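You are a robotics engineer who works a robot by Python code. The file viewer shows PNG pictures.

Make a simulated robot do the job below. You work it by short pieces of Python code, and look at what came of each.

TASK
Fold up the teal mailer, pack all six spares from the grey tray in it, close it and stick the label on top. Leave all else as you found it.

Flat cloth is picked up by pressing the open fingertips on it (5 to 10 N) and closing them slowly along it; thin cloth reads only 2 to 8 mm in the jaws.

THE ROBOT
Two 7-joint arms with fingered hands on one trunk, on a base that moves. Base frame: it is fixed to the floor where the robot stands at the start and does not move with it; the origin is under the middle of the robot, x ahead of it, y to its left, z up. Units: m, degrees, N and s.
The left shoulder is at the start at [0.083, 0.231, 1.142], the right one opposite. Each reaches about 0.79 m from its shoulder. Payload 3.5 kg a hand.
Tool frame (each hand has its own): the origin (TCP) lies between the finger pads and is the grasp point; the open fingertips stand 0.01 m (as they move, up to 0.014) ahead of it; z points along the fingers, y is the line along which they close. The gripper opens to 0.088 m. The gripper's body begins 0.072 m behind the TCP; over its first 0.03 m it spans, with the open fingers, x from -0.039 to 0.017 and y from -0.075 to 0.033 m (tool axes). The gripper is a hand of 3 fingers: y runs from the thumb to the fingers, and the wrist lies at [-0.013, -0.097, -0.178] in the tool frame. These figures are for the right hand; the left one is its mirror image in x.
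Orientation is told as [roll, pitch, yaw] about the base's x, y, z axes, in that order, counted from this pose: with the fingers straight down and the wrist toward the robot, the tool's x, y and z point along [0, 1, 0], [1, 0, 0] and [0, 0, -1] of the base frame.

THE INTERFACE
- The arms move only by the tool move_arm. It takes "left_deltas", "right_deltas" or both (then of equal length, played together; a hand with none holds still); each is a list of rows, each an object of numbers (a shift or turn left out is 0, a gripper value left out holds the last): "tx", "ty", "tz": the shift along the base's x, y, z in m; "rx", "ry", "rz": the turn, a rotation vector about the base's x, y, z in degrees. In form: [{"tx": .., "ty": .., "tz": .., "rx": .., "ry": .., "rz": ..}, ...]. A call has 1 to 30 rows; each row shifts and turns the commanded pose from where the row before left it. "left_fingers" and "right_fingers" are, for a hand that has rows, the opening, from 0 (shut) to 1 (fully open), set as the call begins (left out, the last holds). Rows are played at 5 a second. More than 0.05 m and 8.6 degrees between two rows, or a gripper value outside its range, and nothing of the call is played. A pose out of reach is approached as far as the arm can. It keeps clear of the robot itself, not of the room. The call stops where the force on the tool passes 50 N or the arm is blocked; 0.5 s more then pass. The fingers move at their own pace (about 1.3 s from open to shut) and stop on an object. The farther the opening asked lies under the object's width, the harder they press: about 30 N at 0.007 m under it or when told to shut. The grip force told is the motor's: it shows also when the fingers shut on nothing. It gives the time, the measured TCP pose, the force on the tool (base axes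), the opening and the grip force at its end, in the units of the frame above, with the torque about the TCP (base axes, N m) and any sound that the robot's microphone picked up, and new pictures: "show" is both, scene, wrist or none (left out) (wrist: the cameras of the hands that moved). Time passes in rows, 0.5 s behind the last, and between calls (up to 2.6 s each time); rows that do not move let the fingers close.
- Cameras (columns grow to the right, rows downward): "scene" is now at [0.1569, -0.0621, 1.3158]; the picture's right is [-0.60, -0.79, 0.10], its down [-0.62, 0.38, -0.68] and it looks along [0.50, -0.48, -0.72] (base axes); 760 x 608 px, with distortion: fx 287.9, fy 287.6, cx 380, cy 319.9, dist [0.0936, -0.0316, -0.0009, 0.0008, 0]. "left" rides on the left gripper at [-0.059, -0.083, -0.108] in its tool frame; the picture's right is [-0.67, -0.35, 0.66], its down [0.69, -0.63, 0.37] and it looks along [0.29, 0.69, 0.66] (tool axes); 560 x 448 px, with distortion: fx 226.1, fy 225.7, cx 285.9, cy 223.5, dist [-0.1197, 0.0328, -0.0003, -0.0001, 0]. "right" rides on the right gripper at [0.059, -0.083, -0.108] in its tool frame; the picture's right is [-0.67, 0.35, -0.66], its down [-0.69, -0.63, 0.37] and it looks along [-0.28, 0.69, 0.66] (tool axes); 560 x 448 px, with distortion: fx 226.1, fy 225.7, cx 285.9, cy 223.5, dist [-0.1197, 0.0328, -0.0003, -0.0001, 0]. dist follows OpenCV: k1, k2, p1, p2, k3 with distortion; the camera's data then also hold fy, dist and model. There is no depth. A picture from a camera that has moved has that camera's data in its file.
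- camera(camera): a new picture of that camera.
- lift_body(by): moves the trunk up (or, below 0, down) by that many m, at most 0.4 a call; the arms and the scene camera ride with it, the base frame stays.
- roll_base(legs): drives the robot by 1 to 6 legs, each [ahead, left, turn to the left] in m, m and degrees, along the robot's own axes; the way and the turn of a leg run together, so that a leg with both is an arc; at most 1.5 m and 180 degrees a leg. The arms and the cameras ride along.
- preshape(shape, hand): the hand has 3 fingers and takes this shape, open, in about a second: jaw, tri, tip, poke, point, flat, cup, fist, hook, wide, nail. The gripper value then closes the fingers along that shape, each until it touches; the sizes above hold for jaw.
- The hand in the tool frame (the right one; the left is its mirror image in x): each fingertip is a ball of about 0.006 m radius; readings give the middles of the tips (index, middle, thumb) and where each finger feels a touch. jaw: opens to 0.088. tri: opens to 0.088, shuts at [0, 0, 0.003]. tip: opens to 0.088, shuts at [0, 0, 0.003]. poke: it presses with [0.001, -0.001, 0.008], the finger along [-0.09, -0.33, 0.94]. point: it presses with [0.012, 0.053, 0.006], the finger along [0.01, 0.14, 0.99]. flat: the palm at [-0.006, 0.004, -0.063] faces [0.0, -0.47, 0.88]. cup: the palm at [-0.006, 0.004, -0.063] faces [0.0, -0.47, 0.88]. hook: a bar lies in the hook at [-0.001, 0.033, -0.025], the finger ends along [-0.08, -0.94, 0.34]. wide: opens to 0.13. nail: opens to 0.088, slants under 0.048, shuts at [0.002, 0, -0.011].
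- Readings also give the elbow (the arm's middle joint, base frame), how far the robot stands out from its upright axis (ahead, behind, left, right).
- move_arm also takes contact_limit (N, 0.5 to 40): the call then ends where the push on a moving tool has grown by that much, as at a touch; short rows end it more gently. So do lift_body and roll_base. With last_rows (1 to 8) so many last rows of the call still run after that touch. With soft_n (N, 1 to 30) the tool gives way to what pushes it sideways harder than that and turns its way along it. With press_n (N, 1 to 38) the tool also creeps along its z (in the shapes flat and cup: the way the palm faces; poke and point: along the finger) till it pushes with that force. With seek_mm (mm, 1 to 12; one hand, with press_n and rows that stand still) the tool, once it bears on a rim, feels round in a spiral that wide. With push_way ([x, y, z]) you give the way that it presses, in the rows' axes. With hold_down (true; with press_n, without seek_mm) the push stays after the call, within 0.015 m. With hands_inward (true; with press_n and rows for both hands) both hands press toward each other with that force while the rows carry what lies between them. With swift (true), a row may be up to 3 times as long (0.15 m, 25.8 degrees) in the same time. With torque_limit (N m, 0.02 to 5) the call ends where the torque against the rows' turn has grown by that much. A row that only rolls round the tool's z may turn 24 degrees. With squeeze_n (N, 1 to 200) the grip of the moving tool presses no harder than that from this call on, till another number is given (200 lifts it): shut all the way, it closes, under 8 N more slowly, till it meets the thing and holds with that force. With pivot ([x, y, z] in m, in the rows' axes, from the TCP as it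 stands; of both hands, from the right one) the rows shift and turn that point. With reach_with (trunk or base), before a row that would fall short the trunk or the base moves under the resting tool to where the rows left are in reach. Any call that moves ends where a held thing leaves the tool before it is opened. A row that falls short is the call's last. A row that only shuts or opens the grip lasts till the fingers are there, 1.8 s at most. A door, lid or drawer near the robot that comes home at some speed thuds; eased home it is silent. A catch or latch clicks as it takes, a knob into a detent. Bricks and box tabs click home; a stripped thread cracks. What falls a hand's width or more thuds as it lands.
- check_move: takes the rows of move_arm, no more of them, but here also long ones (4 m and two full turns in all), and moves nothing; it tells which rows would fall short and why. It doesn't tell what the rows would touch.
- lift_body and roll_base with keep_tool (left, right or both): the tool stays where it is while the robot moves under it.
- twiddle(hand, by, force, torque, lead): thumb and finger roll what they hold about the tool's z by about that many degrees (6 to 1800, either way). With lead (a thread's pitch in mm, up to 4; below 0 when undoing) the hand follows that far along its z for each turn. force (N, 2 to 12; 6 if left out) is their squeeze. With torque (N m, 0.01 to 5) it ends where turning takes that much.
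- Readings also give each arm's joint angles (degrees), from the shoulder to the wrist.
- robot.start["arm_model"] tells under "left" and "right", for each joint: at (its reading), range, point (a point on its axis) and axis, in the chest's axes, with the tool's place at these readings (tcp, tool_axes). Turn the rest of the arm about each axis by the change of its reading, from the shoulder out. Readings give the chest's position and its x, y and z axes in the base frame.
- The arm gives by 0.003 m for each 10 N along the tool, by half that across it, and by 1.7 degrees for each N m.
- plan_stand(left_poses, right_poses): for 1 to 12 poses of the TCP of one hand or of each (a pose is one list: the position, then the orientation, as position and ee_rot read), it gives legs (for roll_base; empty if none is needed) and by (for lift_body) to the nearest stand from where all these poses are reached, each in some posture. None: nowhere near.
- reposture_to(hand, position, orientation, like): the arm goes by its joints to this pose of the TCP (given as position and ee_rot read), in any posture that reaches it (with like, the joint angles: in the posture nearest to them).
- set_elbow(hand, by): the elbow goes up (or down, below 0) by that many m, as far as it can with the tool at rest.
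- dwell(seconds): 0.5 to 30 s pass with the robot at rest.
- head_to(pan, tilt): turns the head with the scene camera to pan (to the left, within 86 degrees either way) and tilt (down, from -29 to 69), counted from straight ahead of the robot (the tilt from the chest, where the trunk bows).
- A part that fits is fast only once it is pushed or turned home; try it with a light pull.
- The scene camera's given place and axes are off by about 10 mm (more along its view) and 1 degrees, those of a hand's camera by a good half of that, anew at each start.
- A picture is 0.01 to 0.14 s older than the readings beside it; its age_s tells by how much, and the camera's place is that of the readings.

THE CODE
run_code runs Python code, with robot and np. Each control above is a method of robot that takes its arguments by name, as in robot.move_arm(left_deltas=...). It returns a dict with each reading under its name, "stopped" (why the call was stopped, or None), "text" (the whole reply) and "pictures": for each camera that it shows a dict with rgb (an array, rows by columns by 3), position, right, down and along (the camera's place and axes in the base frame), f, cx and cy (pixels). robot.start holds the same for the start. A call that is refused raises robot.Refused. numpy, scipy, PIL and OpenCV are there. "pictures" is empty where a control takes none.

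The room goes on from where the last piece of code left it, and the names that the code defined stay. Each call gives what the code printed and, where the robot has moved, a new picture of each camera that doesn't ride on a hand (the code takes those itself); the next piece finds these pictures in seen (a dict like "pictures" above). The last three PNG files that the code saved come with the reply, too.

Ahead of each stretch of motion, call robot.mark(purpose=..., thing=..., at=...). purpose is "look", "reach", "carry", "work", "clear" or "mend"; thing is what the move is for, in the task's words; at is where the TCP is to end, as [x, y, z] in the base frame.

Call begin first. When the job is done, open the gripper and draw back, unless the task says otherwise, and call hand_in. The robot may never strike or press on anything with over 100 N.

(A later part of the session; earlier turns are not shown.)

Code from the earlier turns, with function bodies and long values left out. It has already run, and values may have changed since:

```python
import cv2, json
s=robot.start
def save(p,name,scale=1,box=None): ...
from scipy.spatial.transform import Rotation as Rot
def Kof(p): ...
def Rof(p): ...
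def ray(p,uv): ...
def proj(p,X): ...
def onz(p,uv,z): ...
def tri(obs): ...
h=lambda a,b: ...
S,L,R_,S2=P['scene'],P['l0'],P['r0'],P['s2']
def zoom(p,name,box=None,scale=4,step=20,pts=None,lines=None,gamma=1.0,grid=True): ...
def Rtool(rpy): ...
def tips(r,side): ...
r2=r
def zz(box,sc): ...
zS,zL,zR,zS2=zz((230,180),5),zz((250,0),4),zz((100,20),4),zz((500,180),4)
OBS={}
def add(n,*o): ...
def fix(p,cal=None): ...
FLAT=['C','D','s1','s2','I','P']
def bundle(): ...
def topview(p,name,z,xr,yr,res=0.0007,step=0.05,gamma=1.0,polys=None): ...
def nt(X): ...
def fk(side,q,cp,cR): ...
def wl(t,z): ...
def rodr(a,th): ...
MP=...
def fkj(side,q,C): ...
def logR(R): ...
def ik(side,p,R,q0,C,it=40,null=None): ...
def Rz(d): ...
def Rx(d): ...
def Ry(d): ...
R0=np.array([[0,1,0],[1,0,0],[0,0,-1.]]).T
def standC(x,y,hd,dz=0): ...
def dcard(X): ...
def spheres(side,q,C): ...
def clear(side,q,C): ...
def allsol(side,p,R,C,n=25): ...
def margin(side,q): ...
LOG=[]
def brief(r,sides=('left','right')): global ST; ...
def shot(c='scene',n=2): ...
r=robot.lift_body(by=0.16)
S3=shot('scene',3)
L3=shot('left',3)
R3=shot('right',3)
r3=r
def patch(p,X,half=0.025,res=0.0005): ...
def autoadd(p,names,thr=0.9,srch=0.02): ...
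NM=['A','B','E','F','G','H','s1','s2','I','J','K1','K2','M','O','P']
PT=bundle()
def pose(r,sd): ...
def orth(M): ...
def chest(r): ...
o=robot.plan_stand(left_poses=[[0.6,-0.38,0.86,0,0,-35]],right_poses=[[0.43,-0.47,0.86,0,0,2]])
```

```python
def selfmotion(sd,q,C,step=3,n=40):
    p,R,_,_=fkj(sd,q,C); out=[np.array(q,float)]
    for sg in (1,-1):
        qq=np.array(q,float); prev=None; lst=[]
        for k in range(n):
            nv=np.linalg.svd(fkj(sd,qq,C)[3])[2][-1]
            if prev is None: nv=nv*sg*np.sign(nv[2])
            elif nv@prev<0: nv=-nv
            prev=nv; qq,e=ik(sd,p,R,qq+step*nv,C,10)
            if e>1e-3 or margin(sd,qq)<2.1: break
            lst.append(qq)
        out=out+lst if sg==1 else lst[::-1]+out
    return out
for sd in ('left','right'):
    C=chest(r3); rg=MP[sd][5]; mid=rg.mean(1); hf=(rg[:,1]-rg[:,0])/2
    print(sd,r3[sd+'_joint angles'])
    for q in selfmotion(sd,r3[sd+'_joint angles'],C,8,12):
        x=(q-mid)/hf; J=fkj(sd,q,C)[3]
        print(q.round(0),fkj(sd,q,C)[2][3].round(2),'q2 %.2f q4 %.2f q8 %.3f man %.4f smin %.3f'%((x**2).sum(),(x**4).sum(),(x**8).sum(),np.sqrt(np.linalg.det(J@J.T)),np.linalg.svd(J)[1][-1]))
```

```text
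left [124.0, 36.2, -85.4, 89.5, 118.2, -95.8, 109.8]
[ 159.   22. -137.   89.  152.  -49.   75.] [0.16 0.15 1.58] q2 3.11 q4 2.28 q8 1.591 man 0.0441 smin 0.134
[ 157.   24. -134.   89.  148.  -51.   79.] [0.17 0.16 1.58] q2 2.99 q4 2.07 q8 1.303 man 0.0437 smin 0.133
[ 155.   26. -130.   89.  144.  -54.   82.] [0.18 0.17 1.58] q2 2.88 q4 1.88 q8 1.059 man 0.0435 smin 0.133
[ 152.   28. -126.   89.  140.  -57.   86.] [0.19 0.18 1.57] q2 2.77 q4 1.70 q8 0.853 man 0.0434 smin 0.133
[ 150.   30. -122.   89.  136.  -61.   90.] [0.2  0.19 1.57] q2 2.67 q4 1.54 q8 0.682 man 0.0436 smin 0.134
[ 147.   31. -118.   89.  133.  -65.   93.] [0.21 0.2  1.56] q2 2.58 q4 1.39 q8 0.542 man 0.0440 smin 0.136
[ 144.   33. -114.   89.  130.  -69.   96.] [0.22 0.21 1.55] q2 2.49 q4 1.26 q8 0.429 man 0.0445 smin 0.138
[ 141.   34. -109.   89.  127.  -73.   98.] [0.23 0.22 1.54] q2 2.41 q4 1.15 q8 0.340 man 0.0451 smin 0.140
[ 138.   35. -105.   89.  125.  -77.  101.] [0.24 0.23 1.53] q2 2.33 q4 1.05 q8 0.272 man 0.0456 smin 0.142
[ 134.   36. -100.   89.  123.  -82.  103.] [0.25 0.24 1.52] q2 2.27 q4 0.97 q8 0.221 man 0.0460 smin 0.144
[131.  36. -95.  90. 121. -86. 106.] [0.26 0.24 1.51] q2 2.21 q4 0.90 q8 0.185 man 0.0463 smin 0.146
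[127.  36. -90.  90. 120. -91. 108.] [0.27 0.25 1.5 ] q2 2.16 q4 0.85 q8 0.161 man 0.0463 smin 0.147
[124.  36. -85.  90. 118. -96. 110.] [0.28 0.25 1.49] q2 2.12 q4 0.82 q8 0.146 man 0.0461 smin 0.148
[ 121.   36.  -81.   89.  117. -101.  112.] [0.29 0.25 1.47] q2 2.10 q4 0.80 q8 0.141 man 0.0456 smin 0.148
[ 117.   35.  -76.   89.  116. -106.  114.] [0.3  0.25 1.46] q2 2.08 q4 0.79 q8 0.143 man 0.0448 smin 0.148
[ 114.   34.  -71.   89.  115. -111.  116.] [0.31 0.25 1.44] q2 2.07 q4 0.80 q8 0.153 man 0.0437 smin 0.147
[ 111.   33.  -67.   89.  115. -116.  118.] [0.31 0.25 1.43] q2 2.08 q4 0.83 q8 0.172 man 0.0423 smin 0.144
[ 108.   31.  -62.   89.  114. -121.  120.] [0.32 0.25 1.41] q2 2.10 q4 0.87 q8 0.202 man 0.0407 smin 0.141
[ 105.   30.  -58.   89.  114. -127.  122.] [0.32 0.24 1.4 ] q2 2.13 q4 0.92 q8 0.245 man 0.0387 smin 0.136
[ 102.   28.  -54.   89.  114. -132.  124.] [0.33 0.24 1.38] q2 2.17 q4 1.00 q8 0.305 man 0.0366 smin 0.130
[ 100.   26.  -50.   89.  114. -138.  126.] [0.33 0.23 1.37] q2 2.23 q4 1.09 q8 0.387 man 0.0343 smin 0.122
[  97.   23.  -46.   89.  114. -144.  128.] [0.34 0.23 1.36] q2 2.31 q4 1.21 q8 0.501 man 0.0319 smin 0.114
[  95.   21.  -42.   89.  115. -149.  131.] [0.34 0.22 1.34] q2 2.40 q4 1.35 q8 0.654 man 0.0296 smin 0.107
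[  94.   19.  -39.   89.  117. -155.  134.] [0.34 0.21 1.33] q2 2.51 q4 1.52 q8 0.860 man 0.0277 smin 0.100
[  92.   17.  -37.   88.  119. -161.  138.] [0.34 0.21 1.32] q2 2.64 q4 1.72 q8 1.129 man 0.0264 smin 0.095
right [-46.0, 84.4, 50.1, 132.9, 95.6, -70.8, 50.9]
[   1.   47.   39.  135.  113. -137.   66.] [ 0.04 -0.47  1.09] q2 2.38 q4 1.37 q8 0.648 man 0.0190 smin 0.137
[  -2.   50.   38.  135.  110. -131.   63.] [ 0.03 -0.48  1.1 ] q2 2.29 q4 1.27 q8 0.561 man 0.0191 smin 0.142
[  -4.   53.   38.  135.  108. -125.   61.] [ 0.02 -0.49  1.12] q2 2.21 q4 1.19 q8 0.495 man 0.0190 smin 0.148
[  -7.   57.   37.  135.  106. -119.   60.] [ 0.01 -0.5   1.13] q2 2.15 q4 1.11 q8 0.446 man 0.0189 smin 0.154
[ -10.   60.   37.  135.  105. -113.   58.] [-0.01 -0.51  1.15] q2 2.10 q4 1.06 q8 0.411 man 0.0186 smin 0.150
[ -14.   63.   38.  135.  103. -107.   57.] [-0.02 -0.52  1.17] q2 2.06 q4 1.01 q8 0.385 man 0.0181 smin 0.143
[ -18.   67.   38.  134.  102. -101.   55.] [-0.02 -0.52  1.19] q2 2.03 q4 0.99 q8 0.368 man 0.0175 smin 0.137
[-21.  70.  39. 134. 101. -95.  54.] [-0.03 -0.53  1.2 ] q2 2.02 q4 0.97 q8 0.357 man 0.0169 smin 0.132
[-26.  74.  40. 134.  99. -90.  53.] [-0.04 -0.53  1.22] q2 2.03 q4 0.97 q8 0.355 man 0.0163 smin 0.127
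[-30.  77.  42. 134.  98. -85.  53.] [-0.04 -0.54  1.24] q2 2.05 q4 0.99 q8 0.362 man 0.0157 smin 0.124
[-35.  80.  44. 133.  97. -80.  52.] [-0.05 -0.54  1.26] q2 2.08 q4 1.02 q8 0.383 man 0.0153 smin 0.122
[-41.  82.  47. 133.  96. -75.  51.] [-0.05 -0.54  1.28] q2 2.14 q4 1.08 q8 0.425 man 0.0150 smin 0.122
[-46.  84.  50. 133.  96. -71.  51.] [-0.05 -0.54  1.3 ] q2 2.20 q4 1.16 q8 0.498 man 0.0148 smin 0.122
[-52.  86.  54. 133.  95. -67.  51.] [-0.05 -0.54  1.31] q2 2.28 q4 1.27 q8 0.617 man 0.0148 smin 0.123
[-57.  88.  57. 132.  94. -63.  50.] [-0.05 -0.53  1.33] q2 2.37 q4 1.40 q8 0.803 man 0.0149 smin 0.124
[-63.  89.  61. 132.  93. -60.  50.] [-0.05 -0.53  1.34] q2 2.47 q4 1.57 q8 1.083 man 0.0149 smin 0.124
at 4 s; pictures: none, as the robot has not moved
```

```python
BX=dict(c=np.array([0.5826,-0.4325,0.855]),psi=2.3)
def B(u,v,w=0): return BX['c']+Rz(BX['psi'])@np.array([u,v,w])
def Binv(X): return (np.array(X)-BX['c'])@Rz(BX['psi'])
def O(yaw=0,pitch=0,lean=0,roll=0):
    # box-frame orientation: roll about tool y, pitch about tool x (+ = fingers point ahead), yaw, then lean (+ = wrist toward robot)
    return Rz(BX['psi'])@Ry(-lean)@Rz(yaw)@Ry(-pitch)@Rx(roll)@R0
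def rpy(R): return Rot.from_matrix(R@R0.T).as_euler('xyz',degrees=True)
def settle(sd,p,R,q,C,n=12):
    rg=MP[sd][5]; mid=rg.mean(1); hf=(rg[:,1]-rg[:,0])/2
    q,e=ik(sd,p,R,q,C)
    for k in range(n):
        nv=np.linalg.svd(fkj(sd,q,C)[3])[2][-1]; x=(q-mid)/hf; g=((x+2*x**3)/hf)@nv
        q,e=ik(sd,p,R,q-nv*np.clip(g*2500,-6,6),C,10)
    return q,e
def standC(x,y,hd,dz=0):
    a=-dz/0.16; c0,R0_=chest(r3); c1,R1_=chest(s)
    return (np.array([x,y,0])+Rz(hd)@(c0*(1-a)+c1*a),Rz(hd)@orth(R0_*(1-a)+R1_*a))
KEY=[('right',B(0,-0.06,0.009),O(10)),('left',B(-0.16,0.08,0),O(-15)),('right',B(-0.16,-0.03,0),O(0)),('left',B(-0.11,0.2,0.045),O(-30)),('left',B(0.147,0.218,0),O(-45)),('left',B(-0.02,0.06,0.009),O(-45)),
('right',B(0.12,-0.217,0),O(-50)),('right',B(0.14,-0.14,0.06),O(-90,lean=35)),('right',B(0.02,-0.14,0.04),O(-90,lean=45)),('right',B(-0.08,-0.2,0),O(-20)),('right',B(0,-0.14,0.05),O(-90,lean=15)),('left',B(0,0.14,0.05),O(-90,lean=15)),('left',B(-0.08,0.2,0),O(-30))]
Q0={'right':np.array([20,35,-20,110,60,-90,45.]),'left':np.array([60,25,-50,100,50,-80,50.])}
for st in [(0.12,-0.255,-5,0),(0.12,-0.255,-5,-0.06),(0.16,-0.25,-8,-0.03)]:
    C=standC(*st); print('stand',st)
    for sd,p,R in KEY:
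        q,e=settle(sd,p,R,Q0[sd],C)
        print(' ',sd[0],Binv(p).round(2),'err %.3f'%e,q.round(0),fkj(sd,q,C)[2][3].round(2),{k:round(float(v),2) for k,v in clear(sd,q,C).items() if v<0.1})
```

```text
stand (0.12, -0.255, -5, 0)
  r [ 0.   -0.06  0.01] err 0.000 [ 28.  42. -44.  94.  46. -62.  49.] [ 0.26 -0.68  1.08] {'wall': 0.09, 'table': 0.05}
  l [-0.16  0.08  0.  ] err 0.000 [  14.   -1.  -61.   98.   10. -101.   88.] [ 0.23 -0.06  0.99] {'table': 0.05}
  r [-0.16 -0.03  0.  ] err 0.000 [ -0.  41. -40. 124.  25. -79.  70.] [ 0.12 -0.68  1.04] {'table': 0.05}
  l [-0.11  0.2   0.05] err 0.000 [ 20.  28. -53. 120.  34. -93.  72.] [0.29 0.08 1.03] {'table': 0.09}
  l [0.15 0.22 0.  ] err 0.000 [ 49.  18. -42.  47.  68. -50.  -2.] [ 0.41 -0.    1.11] {'card': 0.02, 'table': 0.05}
  l [-0.02  0.06  0.01] err 0.000 [ 45.  11. -63.  77.  41. -65.  53.] [ 0.39 -0.04  1.08] {'table': 0.05}
  r [ 0.12 -0.22  0.  ] err 0.000 [ 47.  19. -17.  38.  17. -68.  80.] [ 0.36 -0.57  1.11] {'wall': 0.09, 'table': 0.05}
  r [ 0.14 -0.14  0.06] err 0.000 [ 38.   4.  -4.  60. -11. -82. 137.] [ 0.33 -0.51  1.06] {'table': 0.1}
  r [ 0.02 -0.14  0.04] err 0.000 [  9.   4.  -9.  94. -18. -78. 139.] [ 0.19 -0.51  0.99] {'table': 0.07}
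  r [-0.08 -0.2   0.  ] err 0.000 [  6.  48. -25. 104.  36. -70.  69.] [ 0.15 -0.71  1.08] {'wall': 0.07, 'table': 0.05}
  r [ 0.   -0.14  0.05] err 0.000 [  21.   -2.   -0.   90.   -1. -113.  125.] [ 0.25 -0.49  1.01] {'table': 0.09}
  l [-0.    0.14  0.05] err 0.000 [ 49.  31. -63.  89.  71. -54. -11.] [0.41 0.06 1.12] {'card': 0.08, 'table': 0.09}
  l [-0.08  0.2   0.  ] err 0.000 [ 21.  27. -54. 109.  30. -80.  66.] [0.29 0.08 1.03] {'table': 0.05}
stand (0.12, -0.255, -5, -0.06)
  r [ 0.   -0.06  0.01] err 0.000 [ 32.  49. -42. 107.  53. -72.  57.] [ 0.27 -0.71  1.05] {'wall': 0.06, 'table': 0.05}
  l [-0.16  0.08  0.  ] err 0.000 [  14.   -4.  -58.  109.   14. -115.   87.] [ 0.23 -0.08  0.93] {'table': 0.05}
  r [-0.16 -0.03  0.  ] err 0.000 [  2.  43. -35. 137.  34. -93.  75.] [ 0.13 -0.69  0.99] {'wall': 0.1, 'table': 0.05}
  l [-0.11  0.2   0.05] err 0.000 [  28.   30.  -52.  131.   47. -111.   84.] [0.33 0.08 0.98] {'card': 0.07, 'table': 0.06}
  l [0.15 0.22 0.  ] err 0.000 [ 53.  29. -47.  68.  69. -59.  17.] [0.44 0.05 1.06] {'card': -0.01, 'table': 0.05}
  l [-0.02  0.06  0.01] err 0.000 [ 53.  16. -62.  91.  48. -78.  63.] [ 0.42 -0.02  1.04] {'card': 0.06, 'table': 0.05}
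  r [ 0.12 -0.22  0.  ] err 0.000 [ 44.  25. -14.  62.  27. -89.  84.] [ 0.35 -0.6   1.03] {'wall': 0.09, 'table': 0.05}
  r [ 0.14 -0.14  0.06] err 0.000 [ 39.   3.  -0.  76.  -6. -96. 132.] [ 0.33 -0.5   0.99] {'table': 0.09}
  r [ 0.02 -0.14  0.04] err 0.000 [ 11.   3.  -7. 107. -11. -90. 134.] [ 0.2  -0.51  0.92] {'table': 0.07}
  r [-0.08 -0.2   0.  ] err 0.000 [  7.  56. -21. 117.  46. -80.  76.] [ 0.16 -0.74  1.04] {'wall': 0.04, 'table': 0.05}
  r [ 0.   -0.14  0.05] err 0.000 [  25.   -7.    5.  102.   -2. -123.  118.] [ 0.27 -0.46  0.95] {'table': 0.09}
  l [-0.    0.14  0.05] err 0.000 [ 56.  37. -62. 101.  73. -61.   0.] [0.44 0.07 1.09] {'card': 0.04, 'table': 0.09}
  l [-0.08  0.2   0.  ] err 0.000 [ 26.  30. -52. 121.  39. -96.  74.] [0.32 0.09 0.98] {'card': 0.07, 'table': 0.05}
stand (0.16, -0.25, -8, -0.03)
  r [ 0.   -0.06  0.01] err 0.000 [ 27.  46. -44. 107.  48. -69.  55.] [ 0.27 -0.7   1.06] {'wall': 0.06, 'table': 0.05}
  l [-0.16  0.08  0.  ] err 0.000 [   5.   -4.  -61.  107.    4. -109.   87.] [ 0.24 -0.06  0.95] {'table': 0.05}
  r [-0.16 -0.03  0.  ] err 0.000 [ -3.  43. -39. 134.  26. -84.  70.] [ 0.12 -0.68  1.02] {'table': 0.05}
  l [-0.11  0.2   0.05] err 0.000 [  12.   25.  -51.  133.   33. -108.   76.] [0.3  0.07 0.98] {'card': 0.09, 'table': 0.06}
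  l [0.15 0.22 0.  ] err 0.000 [ 45.  34. -50.  77.  62. -56.  25.] [0.46 0.07 1.08] {'card': -0.02, 'table': 0.05}
  l [-0.02  0.06  0.01] err 0.000 [ 43.  16. -62.  95.  41. -80.  65.] [ 0.44 -0.02  1.03] {'card': 0.05, 'table': 0.06}
  r [ 0.12 -0.22  0.  ] err 0.000 [ 39.  23. -18.  63.  26. -86.  85.] [ 0.35 -0.6   1.05] {'wall': 0.09, 'table': 0.05}
  r [ 0.14 -0.14  0.06] err 0.000 [ 33.   2.  -6.  78.  -6. -93. 134.] [ 0.33 -0.51  1.  ] {'table': 0.1}
  r [ 0.02 -0.14  0.04] err 0.000 [  5.   4. -12. 107. -14. -85. 135.] [ 0.19 -0.51  0.95] {'table': 0.07}
  r [-0.08 -0.2   0.  ] err 0.000 [  3.  53. -23. 115.  40. -74.  72.] [ 0.15 -0.73  1.06] {'wall': 0.06, 'table': 0.05}
  r [ 0.   -0.14  0.05] err 0.000 [  18.   -5.   -2.  103.    0. -120.  120.] [ 0.26 -0.47  0.97] {'table': 0.09}
  l [-0.    0.14  0.05] err 0.000 [ 49.  38. -64. 107.  63. -60.   7.] [0.47 0.08 1.1 ] {'card': 0.02, 'table': 0.09}
  l [-0.08  0.2   0.  ] err 0.000 [ 14.  27. -51. 122.  29. -93.  71.] [0.32 0.09 0.98] {'card': 0.08, 'table': 0.05}
at 4 s; pictures: none, as the robot has not moved
```

```python
def cur(sd): return pose(ST,sd)
def lerp(a,b,s_):
    return a[0]*(1-s_)+b[0]*s_, Rot.from_rotvec(logR(b[1]@a[1].T)*s_).as_matrix()@a[1]
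def dist(a,b,step,astep): return max(np.linalg.norm(a[0]-b[0])/step,np.degrees(np.linalg.norm(logR(b[1]@a[1].T)))/astep)
def traj(start,wps,step=0.035,astep=7,n=None,smooth=1):
    W=[start]+[(np.array(p,float),R) for p,R in wps]
    for k in range(smooth):   # round the corners
        if len(W)>2:
            V=[W[0]]
            for i in range(1,len(W)-1):
                d0=np.linalg.norm(W[i][0]-W[i-1][0]); d1=np.linalg.norm(W[i+1][0]-W[i][0]); rr=min(0.25*d0,0.25*d1,0.03)
                V+=[lerp(W[i],W[i-1],rr/max(d0,1e-6)),lerp(W[i],W[i+1],rr/max(d1,1e-6))]
            W=V+[W[-1]]
    D=np.cumsum([0]+[max(dist(a,b,step,astep),1e-6) for a,b in zip(W,W[1:])])
    n=n or max(1,int(np.ceil(D[-1]-1e-6))); out=[]
    for k in range(1,n+1):
        x=D[-1]*k/n; i=min(np.searchsorted(D,x-1e-9)-1,len(W)-2); i=max(i,0)
        out.append(lerp(W[i],W[i+1],(x-D[i])/(D[i+1]-D[i])))
    return out
def rows(start,ps):
    out=[]; a=start
    for b in ps:
        d=b[0]-a[0]; w=np.degrees(logR(b[1]@a[1].T))
        out.append(dict(zip(('tx','ty','tz','rx','ry','rz'),[round(float(x),5) for x in (*d,*w)]))); a=b
    return out
def sim(sd,ps,C=None,q=None,verbose=True):
    C=C or chest(ST); q=np.array(ST[sd+'_joint angles'] if q is None else q,float); worst={}; em=0; mg=999
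    for p,R in ps:
        q,e=settle(sd,p,R,q,C,1); em=max(em,e); mg=min(mg,margin(sd,q))
        for k,v in clear(sd,q,C).items(): worst[k]=round(float(min(worst.get(k,9),v)),3)
    if verbose: print('sim',sd,len(ps),'rows, err %.3f margin %.0f'%(em,mg),worst,q.round(0),fkj(sd,q,C)[2][3].round(2))
    return q
def check(L=None,R=None):
    kw={}
    if L: kw['left_deltas']=rows(cur('left'),L)[:30]
    if R: kw['right_deltas']=rows(cur('right'),R)[:30]
    print('check:',robot.check_move(**kw)['text'].split('fingertips')[0][:600])
def play(L=None,R=None,lf=None,rf=None,quiet=False,**kw):
    rl=rows(cur('left'),L) if L else None; rr=rows(cur('right'),R) if R else None
    n=max(len(rl or []),len(rr or [])); z={'tx':0.0}
    if rl: rl+=[z]*(n-len(rl))
    if rr: rr+=[z]*(n-len(rr))
    for i in range(0,n,30):
        a=dict(kw)
        if rl: a['left_deltas']=rl[i:i+30]
        if rr: a['right_deltas']=rr[i:i+30]
        if lf is not None: a['left_fingers']=lf
        if rf is not None: a['right_fingers']=rf
        r=robot.move_arm(**a)
        if r['stopped']: break
    brief(r,[] if quiet else [sd for sd,x in (('left',L),('right',R)) if x])
    for sd,x in (('left',L),('right',R)):
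        if x and not quiet: print('    box',sd,Binv(r[sd+'_position']).round(4),'miss mm',((np.array(r[sd+'_position'])-x[-1][0])*1000).round(1))
    return r
def mark(purpose,thing,at): robot.mark(purpose=purpose,thing=thing,at=[round(float(x),4) for x in at])
def pre(p,R,st=(0.12,-0.262,-5)): return Rz(-st[2])@(p-np.array([st[0],st[1],0])),Rz(-st[2])@R
gl=pre(B(-0.02,0.075,0.25),O(-45)); gr=pre(B(-0.16,-0.05,0.14),O(0))
print(gl[0],gr[0])
TL=traj(cur('left'),[gl],n=10); TR=traj(cur('right'),[gr],n=10)
sim('left',TL); sim('right',TR); check(TL,TR)
mark('reach','teal mailer',gr[0])
r=play(TL,TR); print(r['stands out'],r['chest position'])
```

```text
[ 0.4463 -0.0577  1.105 ] [ 0.3233 -0.1995  0.995 ]
sim left 10 rows, err 0.000 margin 40 {'wall': 0.689, 'card': 0.149, 'table': 0.296, 'back': 0.548} [ 79.  31. -67. 104.  79. -84.  77.] [0.33 0.29 1.26]
sim right 10 rows, err 0.037 margin 2 {'wall': 0.267, 'card': 0.292, 'table': 0.222, 'back': 0.723} [-64. 145.  37. 141.  33. -51. 134.] [ 0.19 -0.44  1.42]
check: right hand would fall short: row 9, 10 (row 9: joint 1, 2 at its end (1 is at the shoulder); short by 0.008 m and 0.0 degrees; another posture of the arm reaches the last pose; with reach_with the robot looks for a place from which the rows are in reach)
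left 
t 7.3 stopped: None
  left [0.4459, -0.0542, 1.1287] [0.1, -0.1, -33.7] F [-0.1, 0.2, -0.3] T [0.0, 0.03, 0.01] gap 0.0876 0.0 jaw
    q [97.0, 36.5, -83.6, 105.9, 83.2, -70.7, 85.8] elb [0.3306, 0.29, 1.3577] {'wall': 0.715, 'card': 0.18, 'table': 0.321, 'back': 0.572}
  right [0.3234, -0.2264, 1.0159] [0.3, 0.2, 6.4] F [0.6, -0.6, 0.1] T [0.0, 0.03, -0.02] gap 0.0875 0.1 jaw
    q [-66.2, 146.1, 38.8, 141.6, 35.6, -58.2, 136.3] elb [0.1954, -0.4341, 1.4164] {'wall': 0.343, 'card': 0.291, 'table': 0.221, 'back': 0.722}
  >> right hand out of reach, approached as far as the arm can: row 9 (row 9: joint 1, 2 at its end (1 is at the shoulder); short by 0.007 m and 0.0 degrees)
  >> left joints allow a turn about the tool's z of: [130.0, -90.0]
  >> right joints allow a turn about the tool's z of: [0.0, -90.0]
    box left [-0.1214  0.3835  0.2737] miss mm [-0.4  3.5 23.7]
    box right [-0.2507  0.2163  0.1609] miss mm [  0.1 -26.9  20.9]
[0.509, 0.23, 0.347, 0.505] [-0.019, -0.0006, 1.2851]
at 7 s; pictures: scene
```

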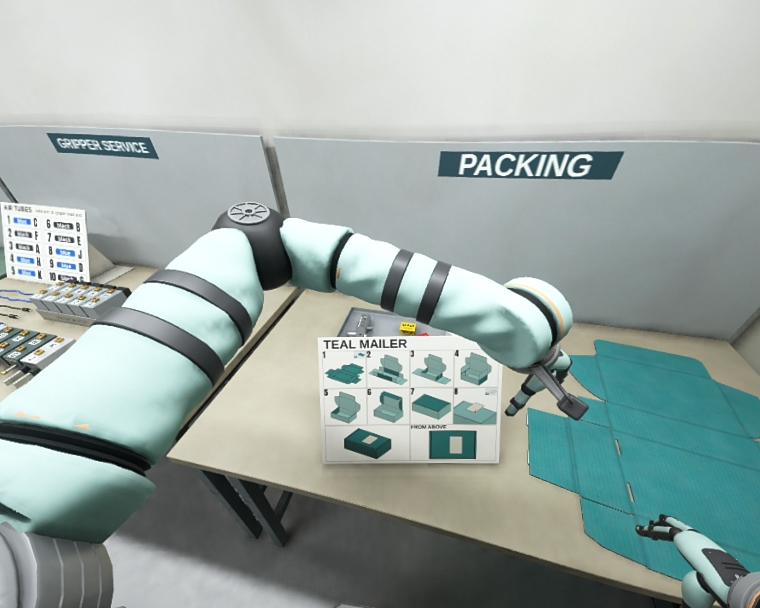

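```python
C=chest(ST); qn=np.array(ST['right_joint angles'])
qg,e=settle('right',gr[0],gr[1],Q0['right'],C); print(qg.round(0),e,fkj('right',qg,C)[2][3])
for q in selfmotion('right',qg,C,10,6): print(q.round(0),fkj('right',q,C)[2][3].round(2))
for a in np.linspace(0,1,9):
    q=qn*(1-a)+qg*a; p,R,pts,J=fkj('right',q,C); print(p.round(3),pts[3].round(2),{k:round(float(v),2) for k,v in clear('right',q,C).items()})
```

```text
[  -5.   -9.   -1.  142.   41. -125.   31.] 0.005060786958489598 [ 0.0165 -0.1895  0.9868]
[  -5.   -9.   -1.  142.   41. -125.   31.] [ 0.02 -0.19  0.99]
[ 0.322 -0.224  1.019] [ 0.2  -0.43  1.42] {'wall': 0.34, 'card': 0.29, 'table': 0.22, 'back': 0.72}
[ 0.36  -0.325  1.071] [ 0.12 -0.49  1.41] {'wall': 0.3, 'card': 0.36, 'table': 0.26, 'back': 0.71}
[ 0.355 -0.413  1.101] [ 0.03 -0.53  1.37] {'wall': 0.27, 'card': 0.42, 'table': 0.29, 'back': 0.74}
[ 0.324 -0.473  1.097] [-0.04 -0.54  1.3 ] {'wall': 0.28, 'card': 0.44, 'table': 0.29, 'back': 0.77}
[ 0.292 -0.492  1.064] [-0.08 -0.52  1.21] {'wall': 0.3, 'card': 0.45, 'table': 0.28, 'back': 0.8}
[ 0.275 -0.466  1.017] [-0.09 -0.47  1.11] {'wall': 0.36, 'card': 0.42, 'table': 0.25, 'back': 0.8}
[ 0.279 -0.4    0.977] [-0.07 -0.39  1.04] {'wall': 0.42, 'card': 0.38, 'table': 0.2, 'back': 0.79}
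[ 0.301 -0.306  0.965] [-0.03 -0.29  0.99] {'wall': 0.49, 'card': 0.32, 'table': 0.18, 'back': 0.75}
[ 0.327 -0.199  0.993] [ 0.02 -0.19  0.99] {'wall': 0.56, 'card': 0.26, 'table': 0.19, 'back': 0.71}
at 7 s; pictures: none, as the robot has not moved
```

```python
gr=pre(B(-0.14,-0.075,0.095),O(0))
qg,e=settle('right',gr[0],gr[1],Q0['right'],C); print(gr[0],qg.round(0),e,fkj('right',qg,C)[2][3])
zmin=9
for a in np.linspace(0,1,9):
    q=qn*(1-a)+qg*a; p,R,pts,J=fkj('right',q,C); zmin=min(zmin,p[2]); print(p.round(3),pts[3].round(2),{k:round(float(v),2) for k,v in clear('right',q,C).items()})
if e<1e-3 and zmin>0.905 and margin('right',qg)>6:
    mark('mend','teal mailer',gr[0])
    r=robot.reposture_to(hand='right',position=gr[0].tolist(),orientation=rpy(gr[1]).tolist(),like=qg.tolist()); brief(r); print(r['stands out'])
```

```text
[ 0.3464 -0.2217  0.95  ] [  9.  55. -34. 135.  46. -89.  78.] 5.7731409584152476e-05 [ 0.0784 -0.4744  1.1039]
[ 0.322 -0.224  1.019] [ 0.2  -0.43  1.42] {'wall': 0.34, 'card': 0.29, 'table': 0.22, 'back': 0.72}
[ 0.351 -0.306  1.049] [ 0.15 -0.47  1.43] {'wall': 0.32, 'card': 0.34, 'table': 0.24, 'back': 0.71}
[ 0.356 -0.374  1.068] [ 0.09 -0.5   1.42] {'wall': 0.29, 'card': 0.39, 'table': 0.26, 'back': 0.72}
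[ 0.347 -0.42   1.068] [ 0.05 -0.52  1.38] {'wall': 0.28, 'card': 0.41, 'table': 0.26, 'back': 0.74}
[ 0.335 -0.438  1.049] [ 0.02 -0.54  1.33] {'wall': 0.27, 'card': 0.41, 'table': 0.25, 'back': 0.75}
[ 0.328 -0.425  1.017] [ 0.01 -0.54  1.27] {'wall': 0.27, 'card': 0.4, 'table': 0.22, 'back': 0.75}
[ 0.331 -0.382  0.983] [ 0.01 -0.53  1.21] {'wall': 0.27, 'card': 0.37, 'table': 0.19, 'back': 0.74}
[ 0.339 -0.311  0.958] [ 0.04 -0.51  1.15] {'wall': 0.29, 'card': 0.31, 'table': 0.16, 'back': 0.72}
[ 0.346 -0.222  0.95 ] [ 0.08 -0.47  1.1 ] {'wall': 0.32, 'card': 0.24, 'table': 0.15, 'back': 0.7}
Traceback (most recent call last):
  File "code19", line 9, in <module>
    r=robot.reposture_to(hand='right',position=gr[0].tolist(),orientation=rpy(gr[1]).tolist(),like=qg.tolist()); brief(r); print(r['stands out'])
Refused: it found no way there; nothing moved
at 7 s; pictures: scene
```

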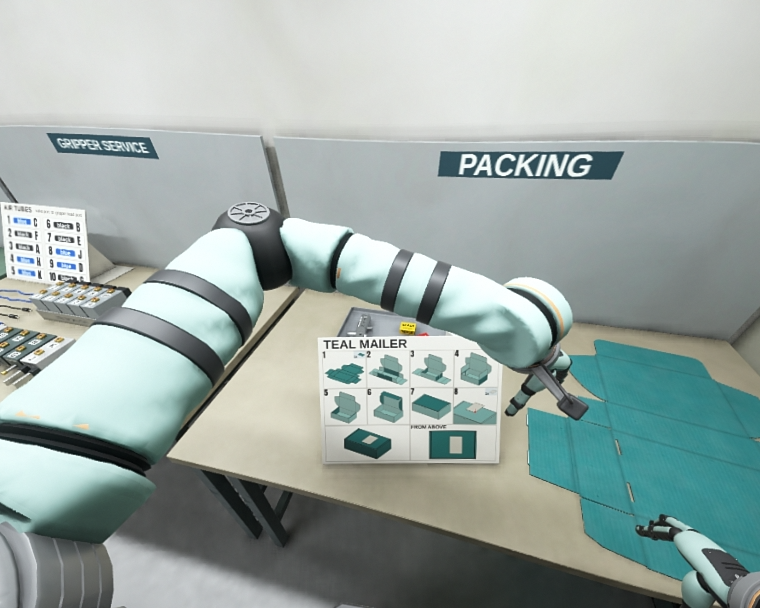

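```python
gr=pre(B(-0.14,-0.14,0.10),O(0))
qg,e=settle('right',gr[0],gr[1],Q0['right'],C); print(gr[0],qg.round(0),e,fkj('right',qg,C)[2][3])
p0=fkj('right',qn,C)[0]; dv=0
for a in np.linspace(0,1,17):
    q=qn*(1-a)+qg*a; p=fkj('right',q,C)[0]; d=gr[0]-p0; s_=np.clip((p-p0)@d/(d@d),0,1); dv=max(dv,np.linalg.norm(p-p0-s_*d))
print('dev',dv)
mark('mend','teal mailer',gr[0])
try:
    r=robot.reposture_to(hand='right',position=gr[0].tolist(),orientation=rpy(gr[1]).tolist(),like=qg.tolist()); brief(r); print(r['stands out'])
except robot.Refused as ex: print(ex)
```

```text
[ 0.3546 -0.2862  0.955 ] [  4.  67. -27. 132.  50. -73.  69.] 0.00014270248082914286 [ 0.0551 -0.5109  1.1571]
dev 0.17542261710986176
t 9.7 stopped: None
  left [0.4457, -0.0545, 1.1288] [0.2, -0.1, -33.7] F [0.2, 0.9, -0.2] T [0.02, 0.04, 0.03] gap 0.0876 0.0 jaw
    q [96.9, 36.6, -83.4, 105.9, 83.3, -70.9, 85.7] elb [0.3306, 0.29, 1.3577] {'wall': 0.714, 'card': 0.179, 'table': 0.321, 'back': 0.571}
  right [0.3549, -0.286, 0.9558] [0.2, 0.0, 7.0] F [0.0, 0.3, -0.1] T [-0.01, 0.0, 0.01] gap 0.0875 0.0 jaw
    q [4.1, 67.4, -27.3, 132.4, 50.0, -73.6, 70.6] elb [0.0534, -0.5129, 1.1596] {'wall': 0.285, 'card': 0.283, 'table': 0.155, 'back': 0.7}
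[0.509, 0.23, 0.347, 0.589]
at 10 s; pictures: scene
```

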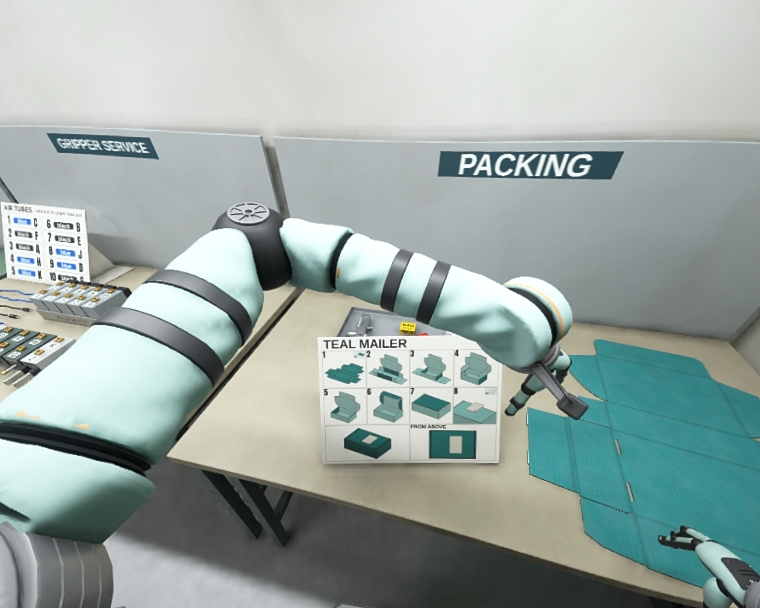

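```python
mark('reach','teal mailer',[0.449,-0.551,0.956])
r=robot.roll_base(legs=[[0.13,-0.227,-5]]); brief(r); print(r['robot x, y, heading'],r['stands out'])
mark('look','teal mailer',r['right_position'])
r=robot.head_to(pan=-17,tilt=57); brief(r,[]); r4=r
S4=shot('scene',3); L4=shot('left',3); R4=shot('right',3)
zoom(S4,'a.png',None,2,step=50,pts=list(proj(fix(S4),np.vstack([tips(r,'left'),tips(r,'right')])))+list(proj(fix(S4),list(PT.values())))); zoom(L4,'b.png',None,2,step=50,pts=proj(fix(L4),list(PT.values()))); zoom(R4,'c.png',None,2,step=50,pts=proj(fix(R4),list(PT.values())))
```

```text
t 12.1 stopped: None
  left [0.562, -0.3321, 1.1285] [0.2, 0.0, -39.0] F [0.1, -0.7, 0.0] T [0.0, -0.02, 0.01] gap 0.0876 0.0 jaw
    q [96.9, 36.5, -83.4, 105.8, 83.3, -70.9, 85.6] elb [0.4761, 0.0235, 1.3546] {'wall': 0.422, 'card': 0.217, 'table': 0.321, 'back': 0.488}
  right [0.4494, -0.5526, 0.954] [0.2, 0.2, 2.0] F [0.0, 0.5, -0.1] T [0.02, -0.01, 0.03] gap 0.0875 0.0 jaw
    q [4.2, 67.4, -27.3, 132.2, 50.2, -73.6, 70.5] elb [0.1311, -0.751, 1.1579] {'wall': 0.035, 'card': 0.474, 'table': 0.148, 'back': 0.652}
[0.1247, -0.2384, -5.2] [0.51, 0.263, 0.345, 0.591]
t 13.6 stopped: None
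at 14 s; pictures: scene, a.png, b.png, c.png
```

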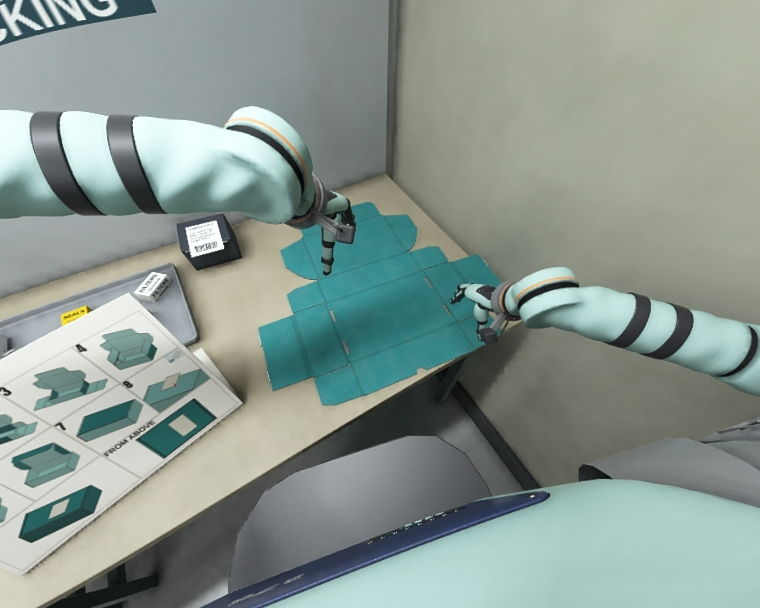

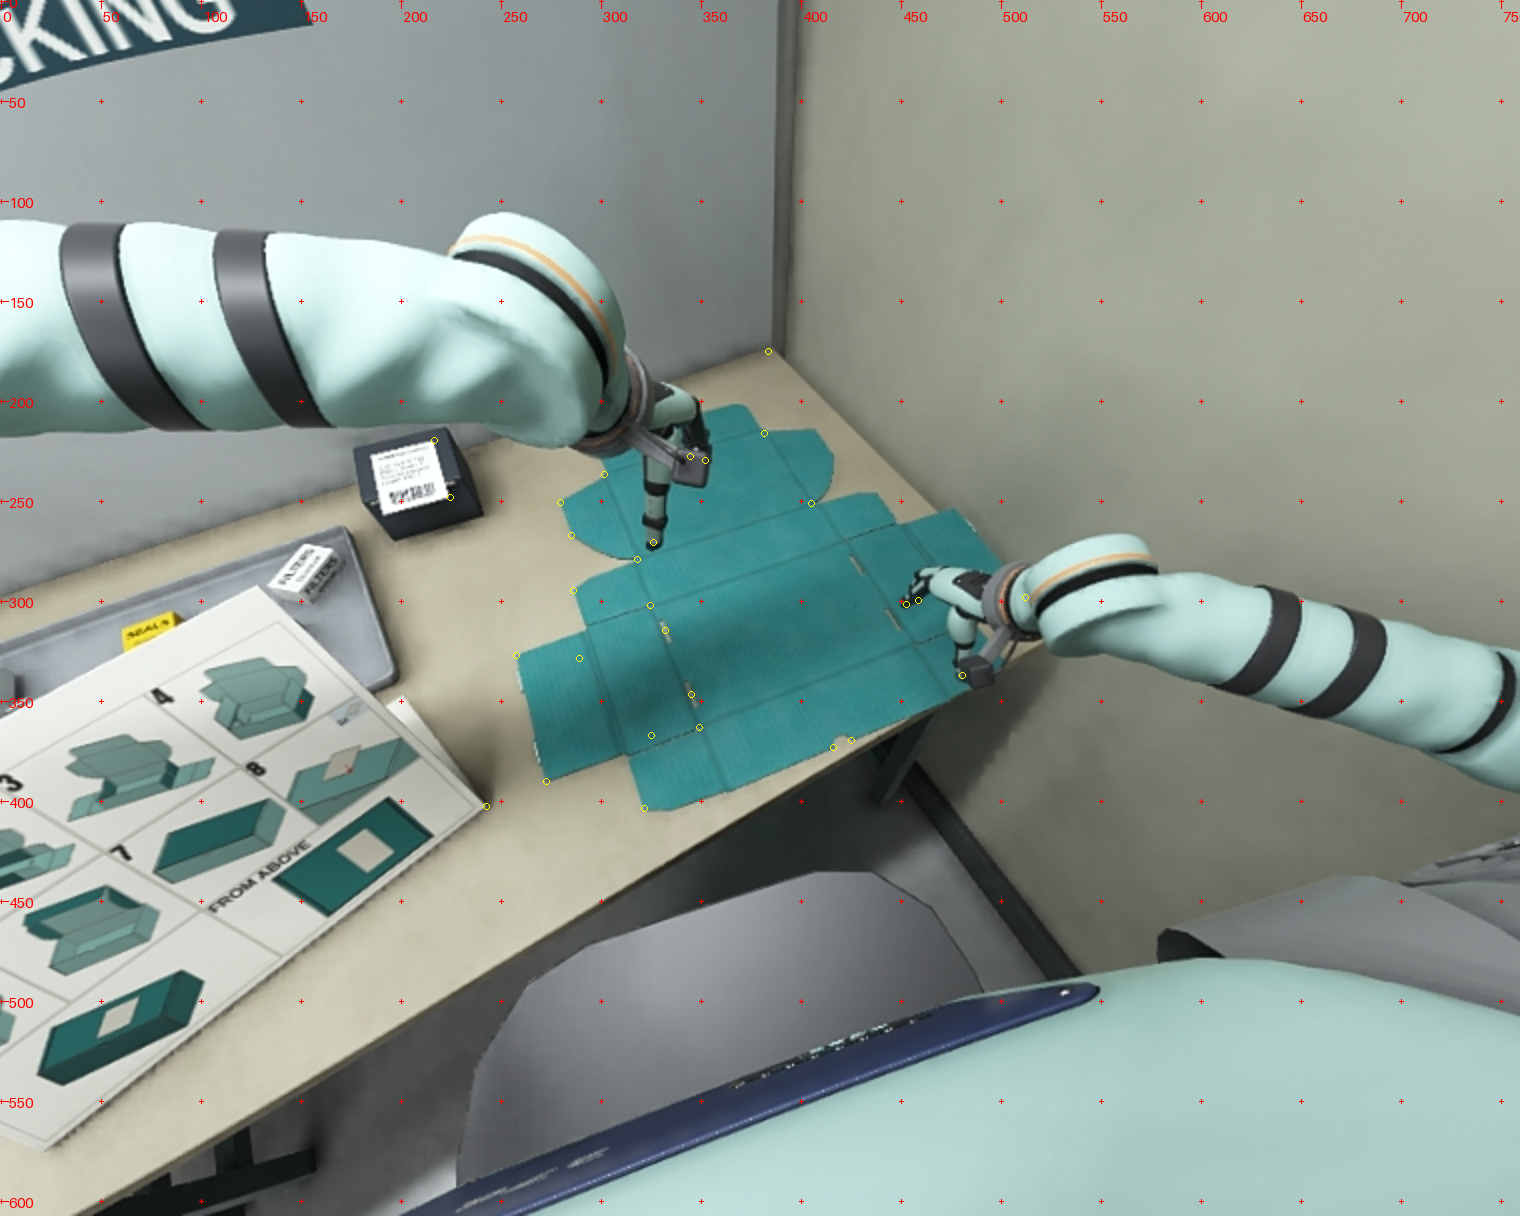

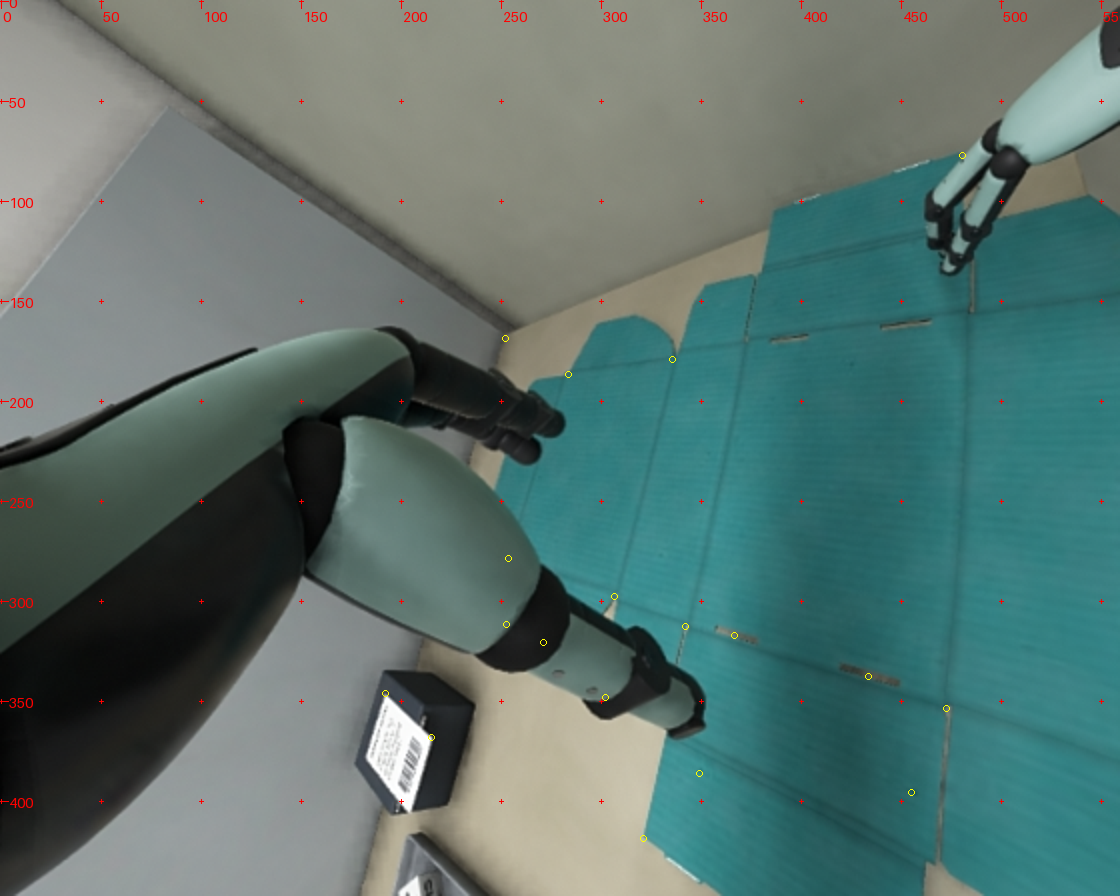

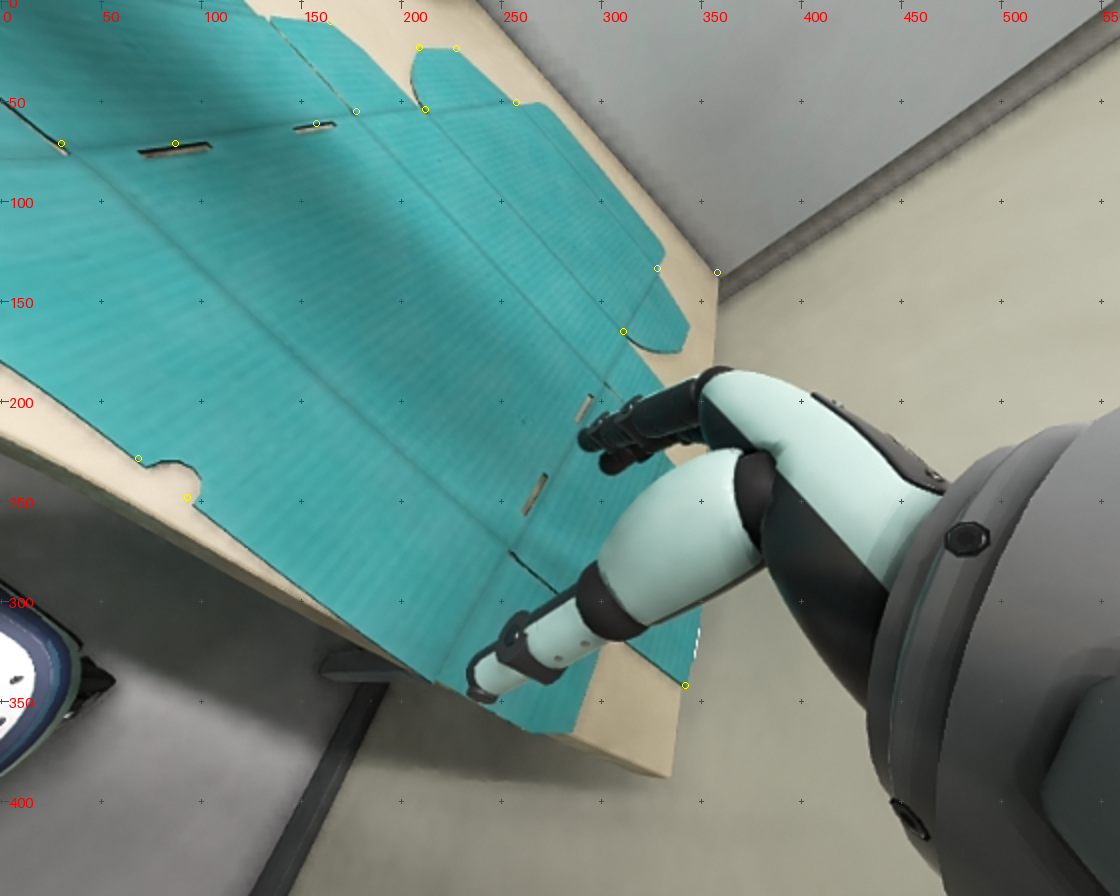

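```python
add('s3',(S,zS(901,416)),(L4,h(789,339)),(R4,h(584,408)),(S4,h(857,565)))
add('s4',(S,zS(1024,510)),(L4,h(905,325)),(R4,h(535,494)),(S4,h(893,619)))
FLAT+=['s3','s4','d1','d2']
for p in (S4,L4,R4): autoadd(p,['A','B','E','F','G','H','s1','s2','I','K1','K2','M','P','C'],0.93,0.012)
PT=bundle()
topview(L4,'a.png',0.855,(0.37,0.8),(-0.78,-0.1),res=0.0005,step=0.02)
topview(R4,'b.png',0.855,(0.37,0.8),(-0.78,-0.1),res=0.0005,step=0.02)
```

```text
A 0.98 [-0.5  0.5  0. ]; B 1.0 [ 0.  -0.5  0. ]; E 0.99 [ 0. -1.  0.]; F 1.0 [ 2. -1.  0.]; G 1.0 [ 3.  -1.5  0. ]; H 1.0 [ 1.  -1.5  0. ]; s1 0.96 [ 2.  -1.5  0. ]; s2 0.95 [ 0.5 -1.   0. ]; I 0.95 [1.5 1.  0. ]; K1 0.99 [ 0.5 -2.   0. ]; K2 0.98 [ 0.  -2.5  0. ]; P 0.99 [-3.5 -7.   0. ]; 
I 0.98 [ 0.5 -2.5  0. ]; P 0.99 [-4.5 -7.   0. ]; 
G 1.0 [-3.  -2.5  0. ]; H 1.0 [-1.  -2.5  0. ]; I 0.95 [-3.  -3.5  0. ]; K2 0.98 [ 0.5 -6.   0. ]; M 0.98 [ 0.5 -1.5  0. ]; P 0.93 [ -5. -11.   0.]; 
A [ 0.4864 -0.1245  0.8518] [0.4 0.3 0.4 0.2 0.3 0.4 0.7 0.4]
B [ 0.6567 -0.1181  0.8523] [0.3 0.  0.9 0.1 0.3 0.4 0.3 0.2]
C [ 0.484  -0.2962  0.8537] [1.4 0.4 0.2]
D [ 0.6708 -0.2897  0.8538] [0.4 0.9 0.1 0.3]
E [ 0.4188 -0.2145  0.8515] [0.2 0.6 0.9 0.6 0.6 0.4]
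F [ 0.732  -0.2022  0.8518] [0.2 0.5 0.3 0.1 0.1 0.5 1.  0.3]
G [ 0.8962 -0.2177  0.8524] [0.4 0.5 0.5 0.3 0.5 0.5 0.4 0.4]
H [ 0.8294 -0.2202  0.8517] [0.4 0.3 0.5 0.9 0.1 0.4 0.4 0.2 0.1]
s1 [ 0.6265 -0.2967  0.8535] [0.1 0.3 0.6 0.4 0.2 0.5 0.5 0.6]
s2 [ 0.528  -0.2999  0.8539] [0.5 0.3 0.4 0.4 0.8 0.4 0.2]
I [ 0.7533 -0.2938  0.8532] [0.1 0.4 0.5 0.5 0.7 0.2 0.8 0.8 0.3 0.8]
J [ 0.9315 -0.2916  0.8523] [0.3 0.4 0.8 0.2 0.6 0.6 0.3]
K1 [ 0.408  -0.4284  0.8539] [0.  0.5 0.4 0.6]
K2 [ 0.4104 -0.4539  0.8494] [0.4 2.2 0.3 0.2 0.3]
M [ 0.5071 -0.7465  0.8565] [0.4 0.3 0. ]
N [ 1.1132 -0.629   0.8649] [0. 0.]
O [ 0.924  -0.5475  0.8607] [0.4 0.2 1.1 0.5 0.5 0.6]
P [ 0.7639 -0.5664  0.8507] [0.5 4.5 2.6 0.9 0.4 1.1 2.1]
d1 [ 0.6257 -0.1877  0.8539] [0.3 0.1 0.3 0.1]
d2 [ 0.4947 -0.242   0.8539] [0.4 0.1 0.2 0.3]
card_br [ 0.4805 -0.0636  0.8552] [1.1 0.4 0.7]
lab_r [ 0.8738 -0.0951  0.9233] [0.1 0.1]
lab_tr [ 0.9898 -0.0882  0.9234] [0.2 0.2]
s3 [ 0.6343 -0.5689  0.8539] [0.6 0.2 0.1 0.1]
s4 [ 0.5377 -0.5725  0.8538] [0.6 0.2 0.1 0. ]
kn scene [-0.2  1. ]
kn scene [-1.9 -0.5]
kn scene [-1.6  3.4]
kn scene [ 1.  -0.1]
kn scene [-0.6 -0. ]
kn scene [-0.3 -1.8]
kn left [-0.   0.1]
kn left [ 0.6 -0.6]
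kn left [-0.6 -6.6]
kn right [ 0.1 -1.4]
kn right [ 0.1 -0.6]
kn right [ 1.8 -5.6]
scene [-6.1042 -7.7788  7.8026] [-0.5582  0.8033  0.6402]
left [-3.4122  4.3259 15.7852] [-0.0446 -0.3134 -0.1573]
right [ 1.2495 -1.1874 -8.3102] [-0.4666 -0.319  -0.2007]
z 0.8536353501435056 0.0010932043974472786
at 14 s; pictures: a.png, b.png
```

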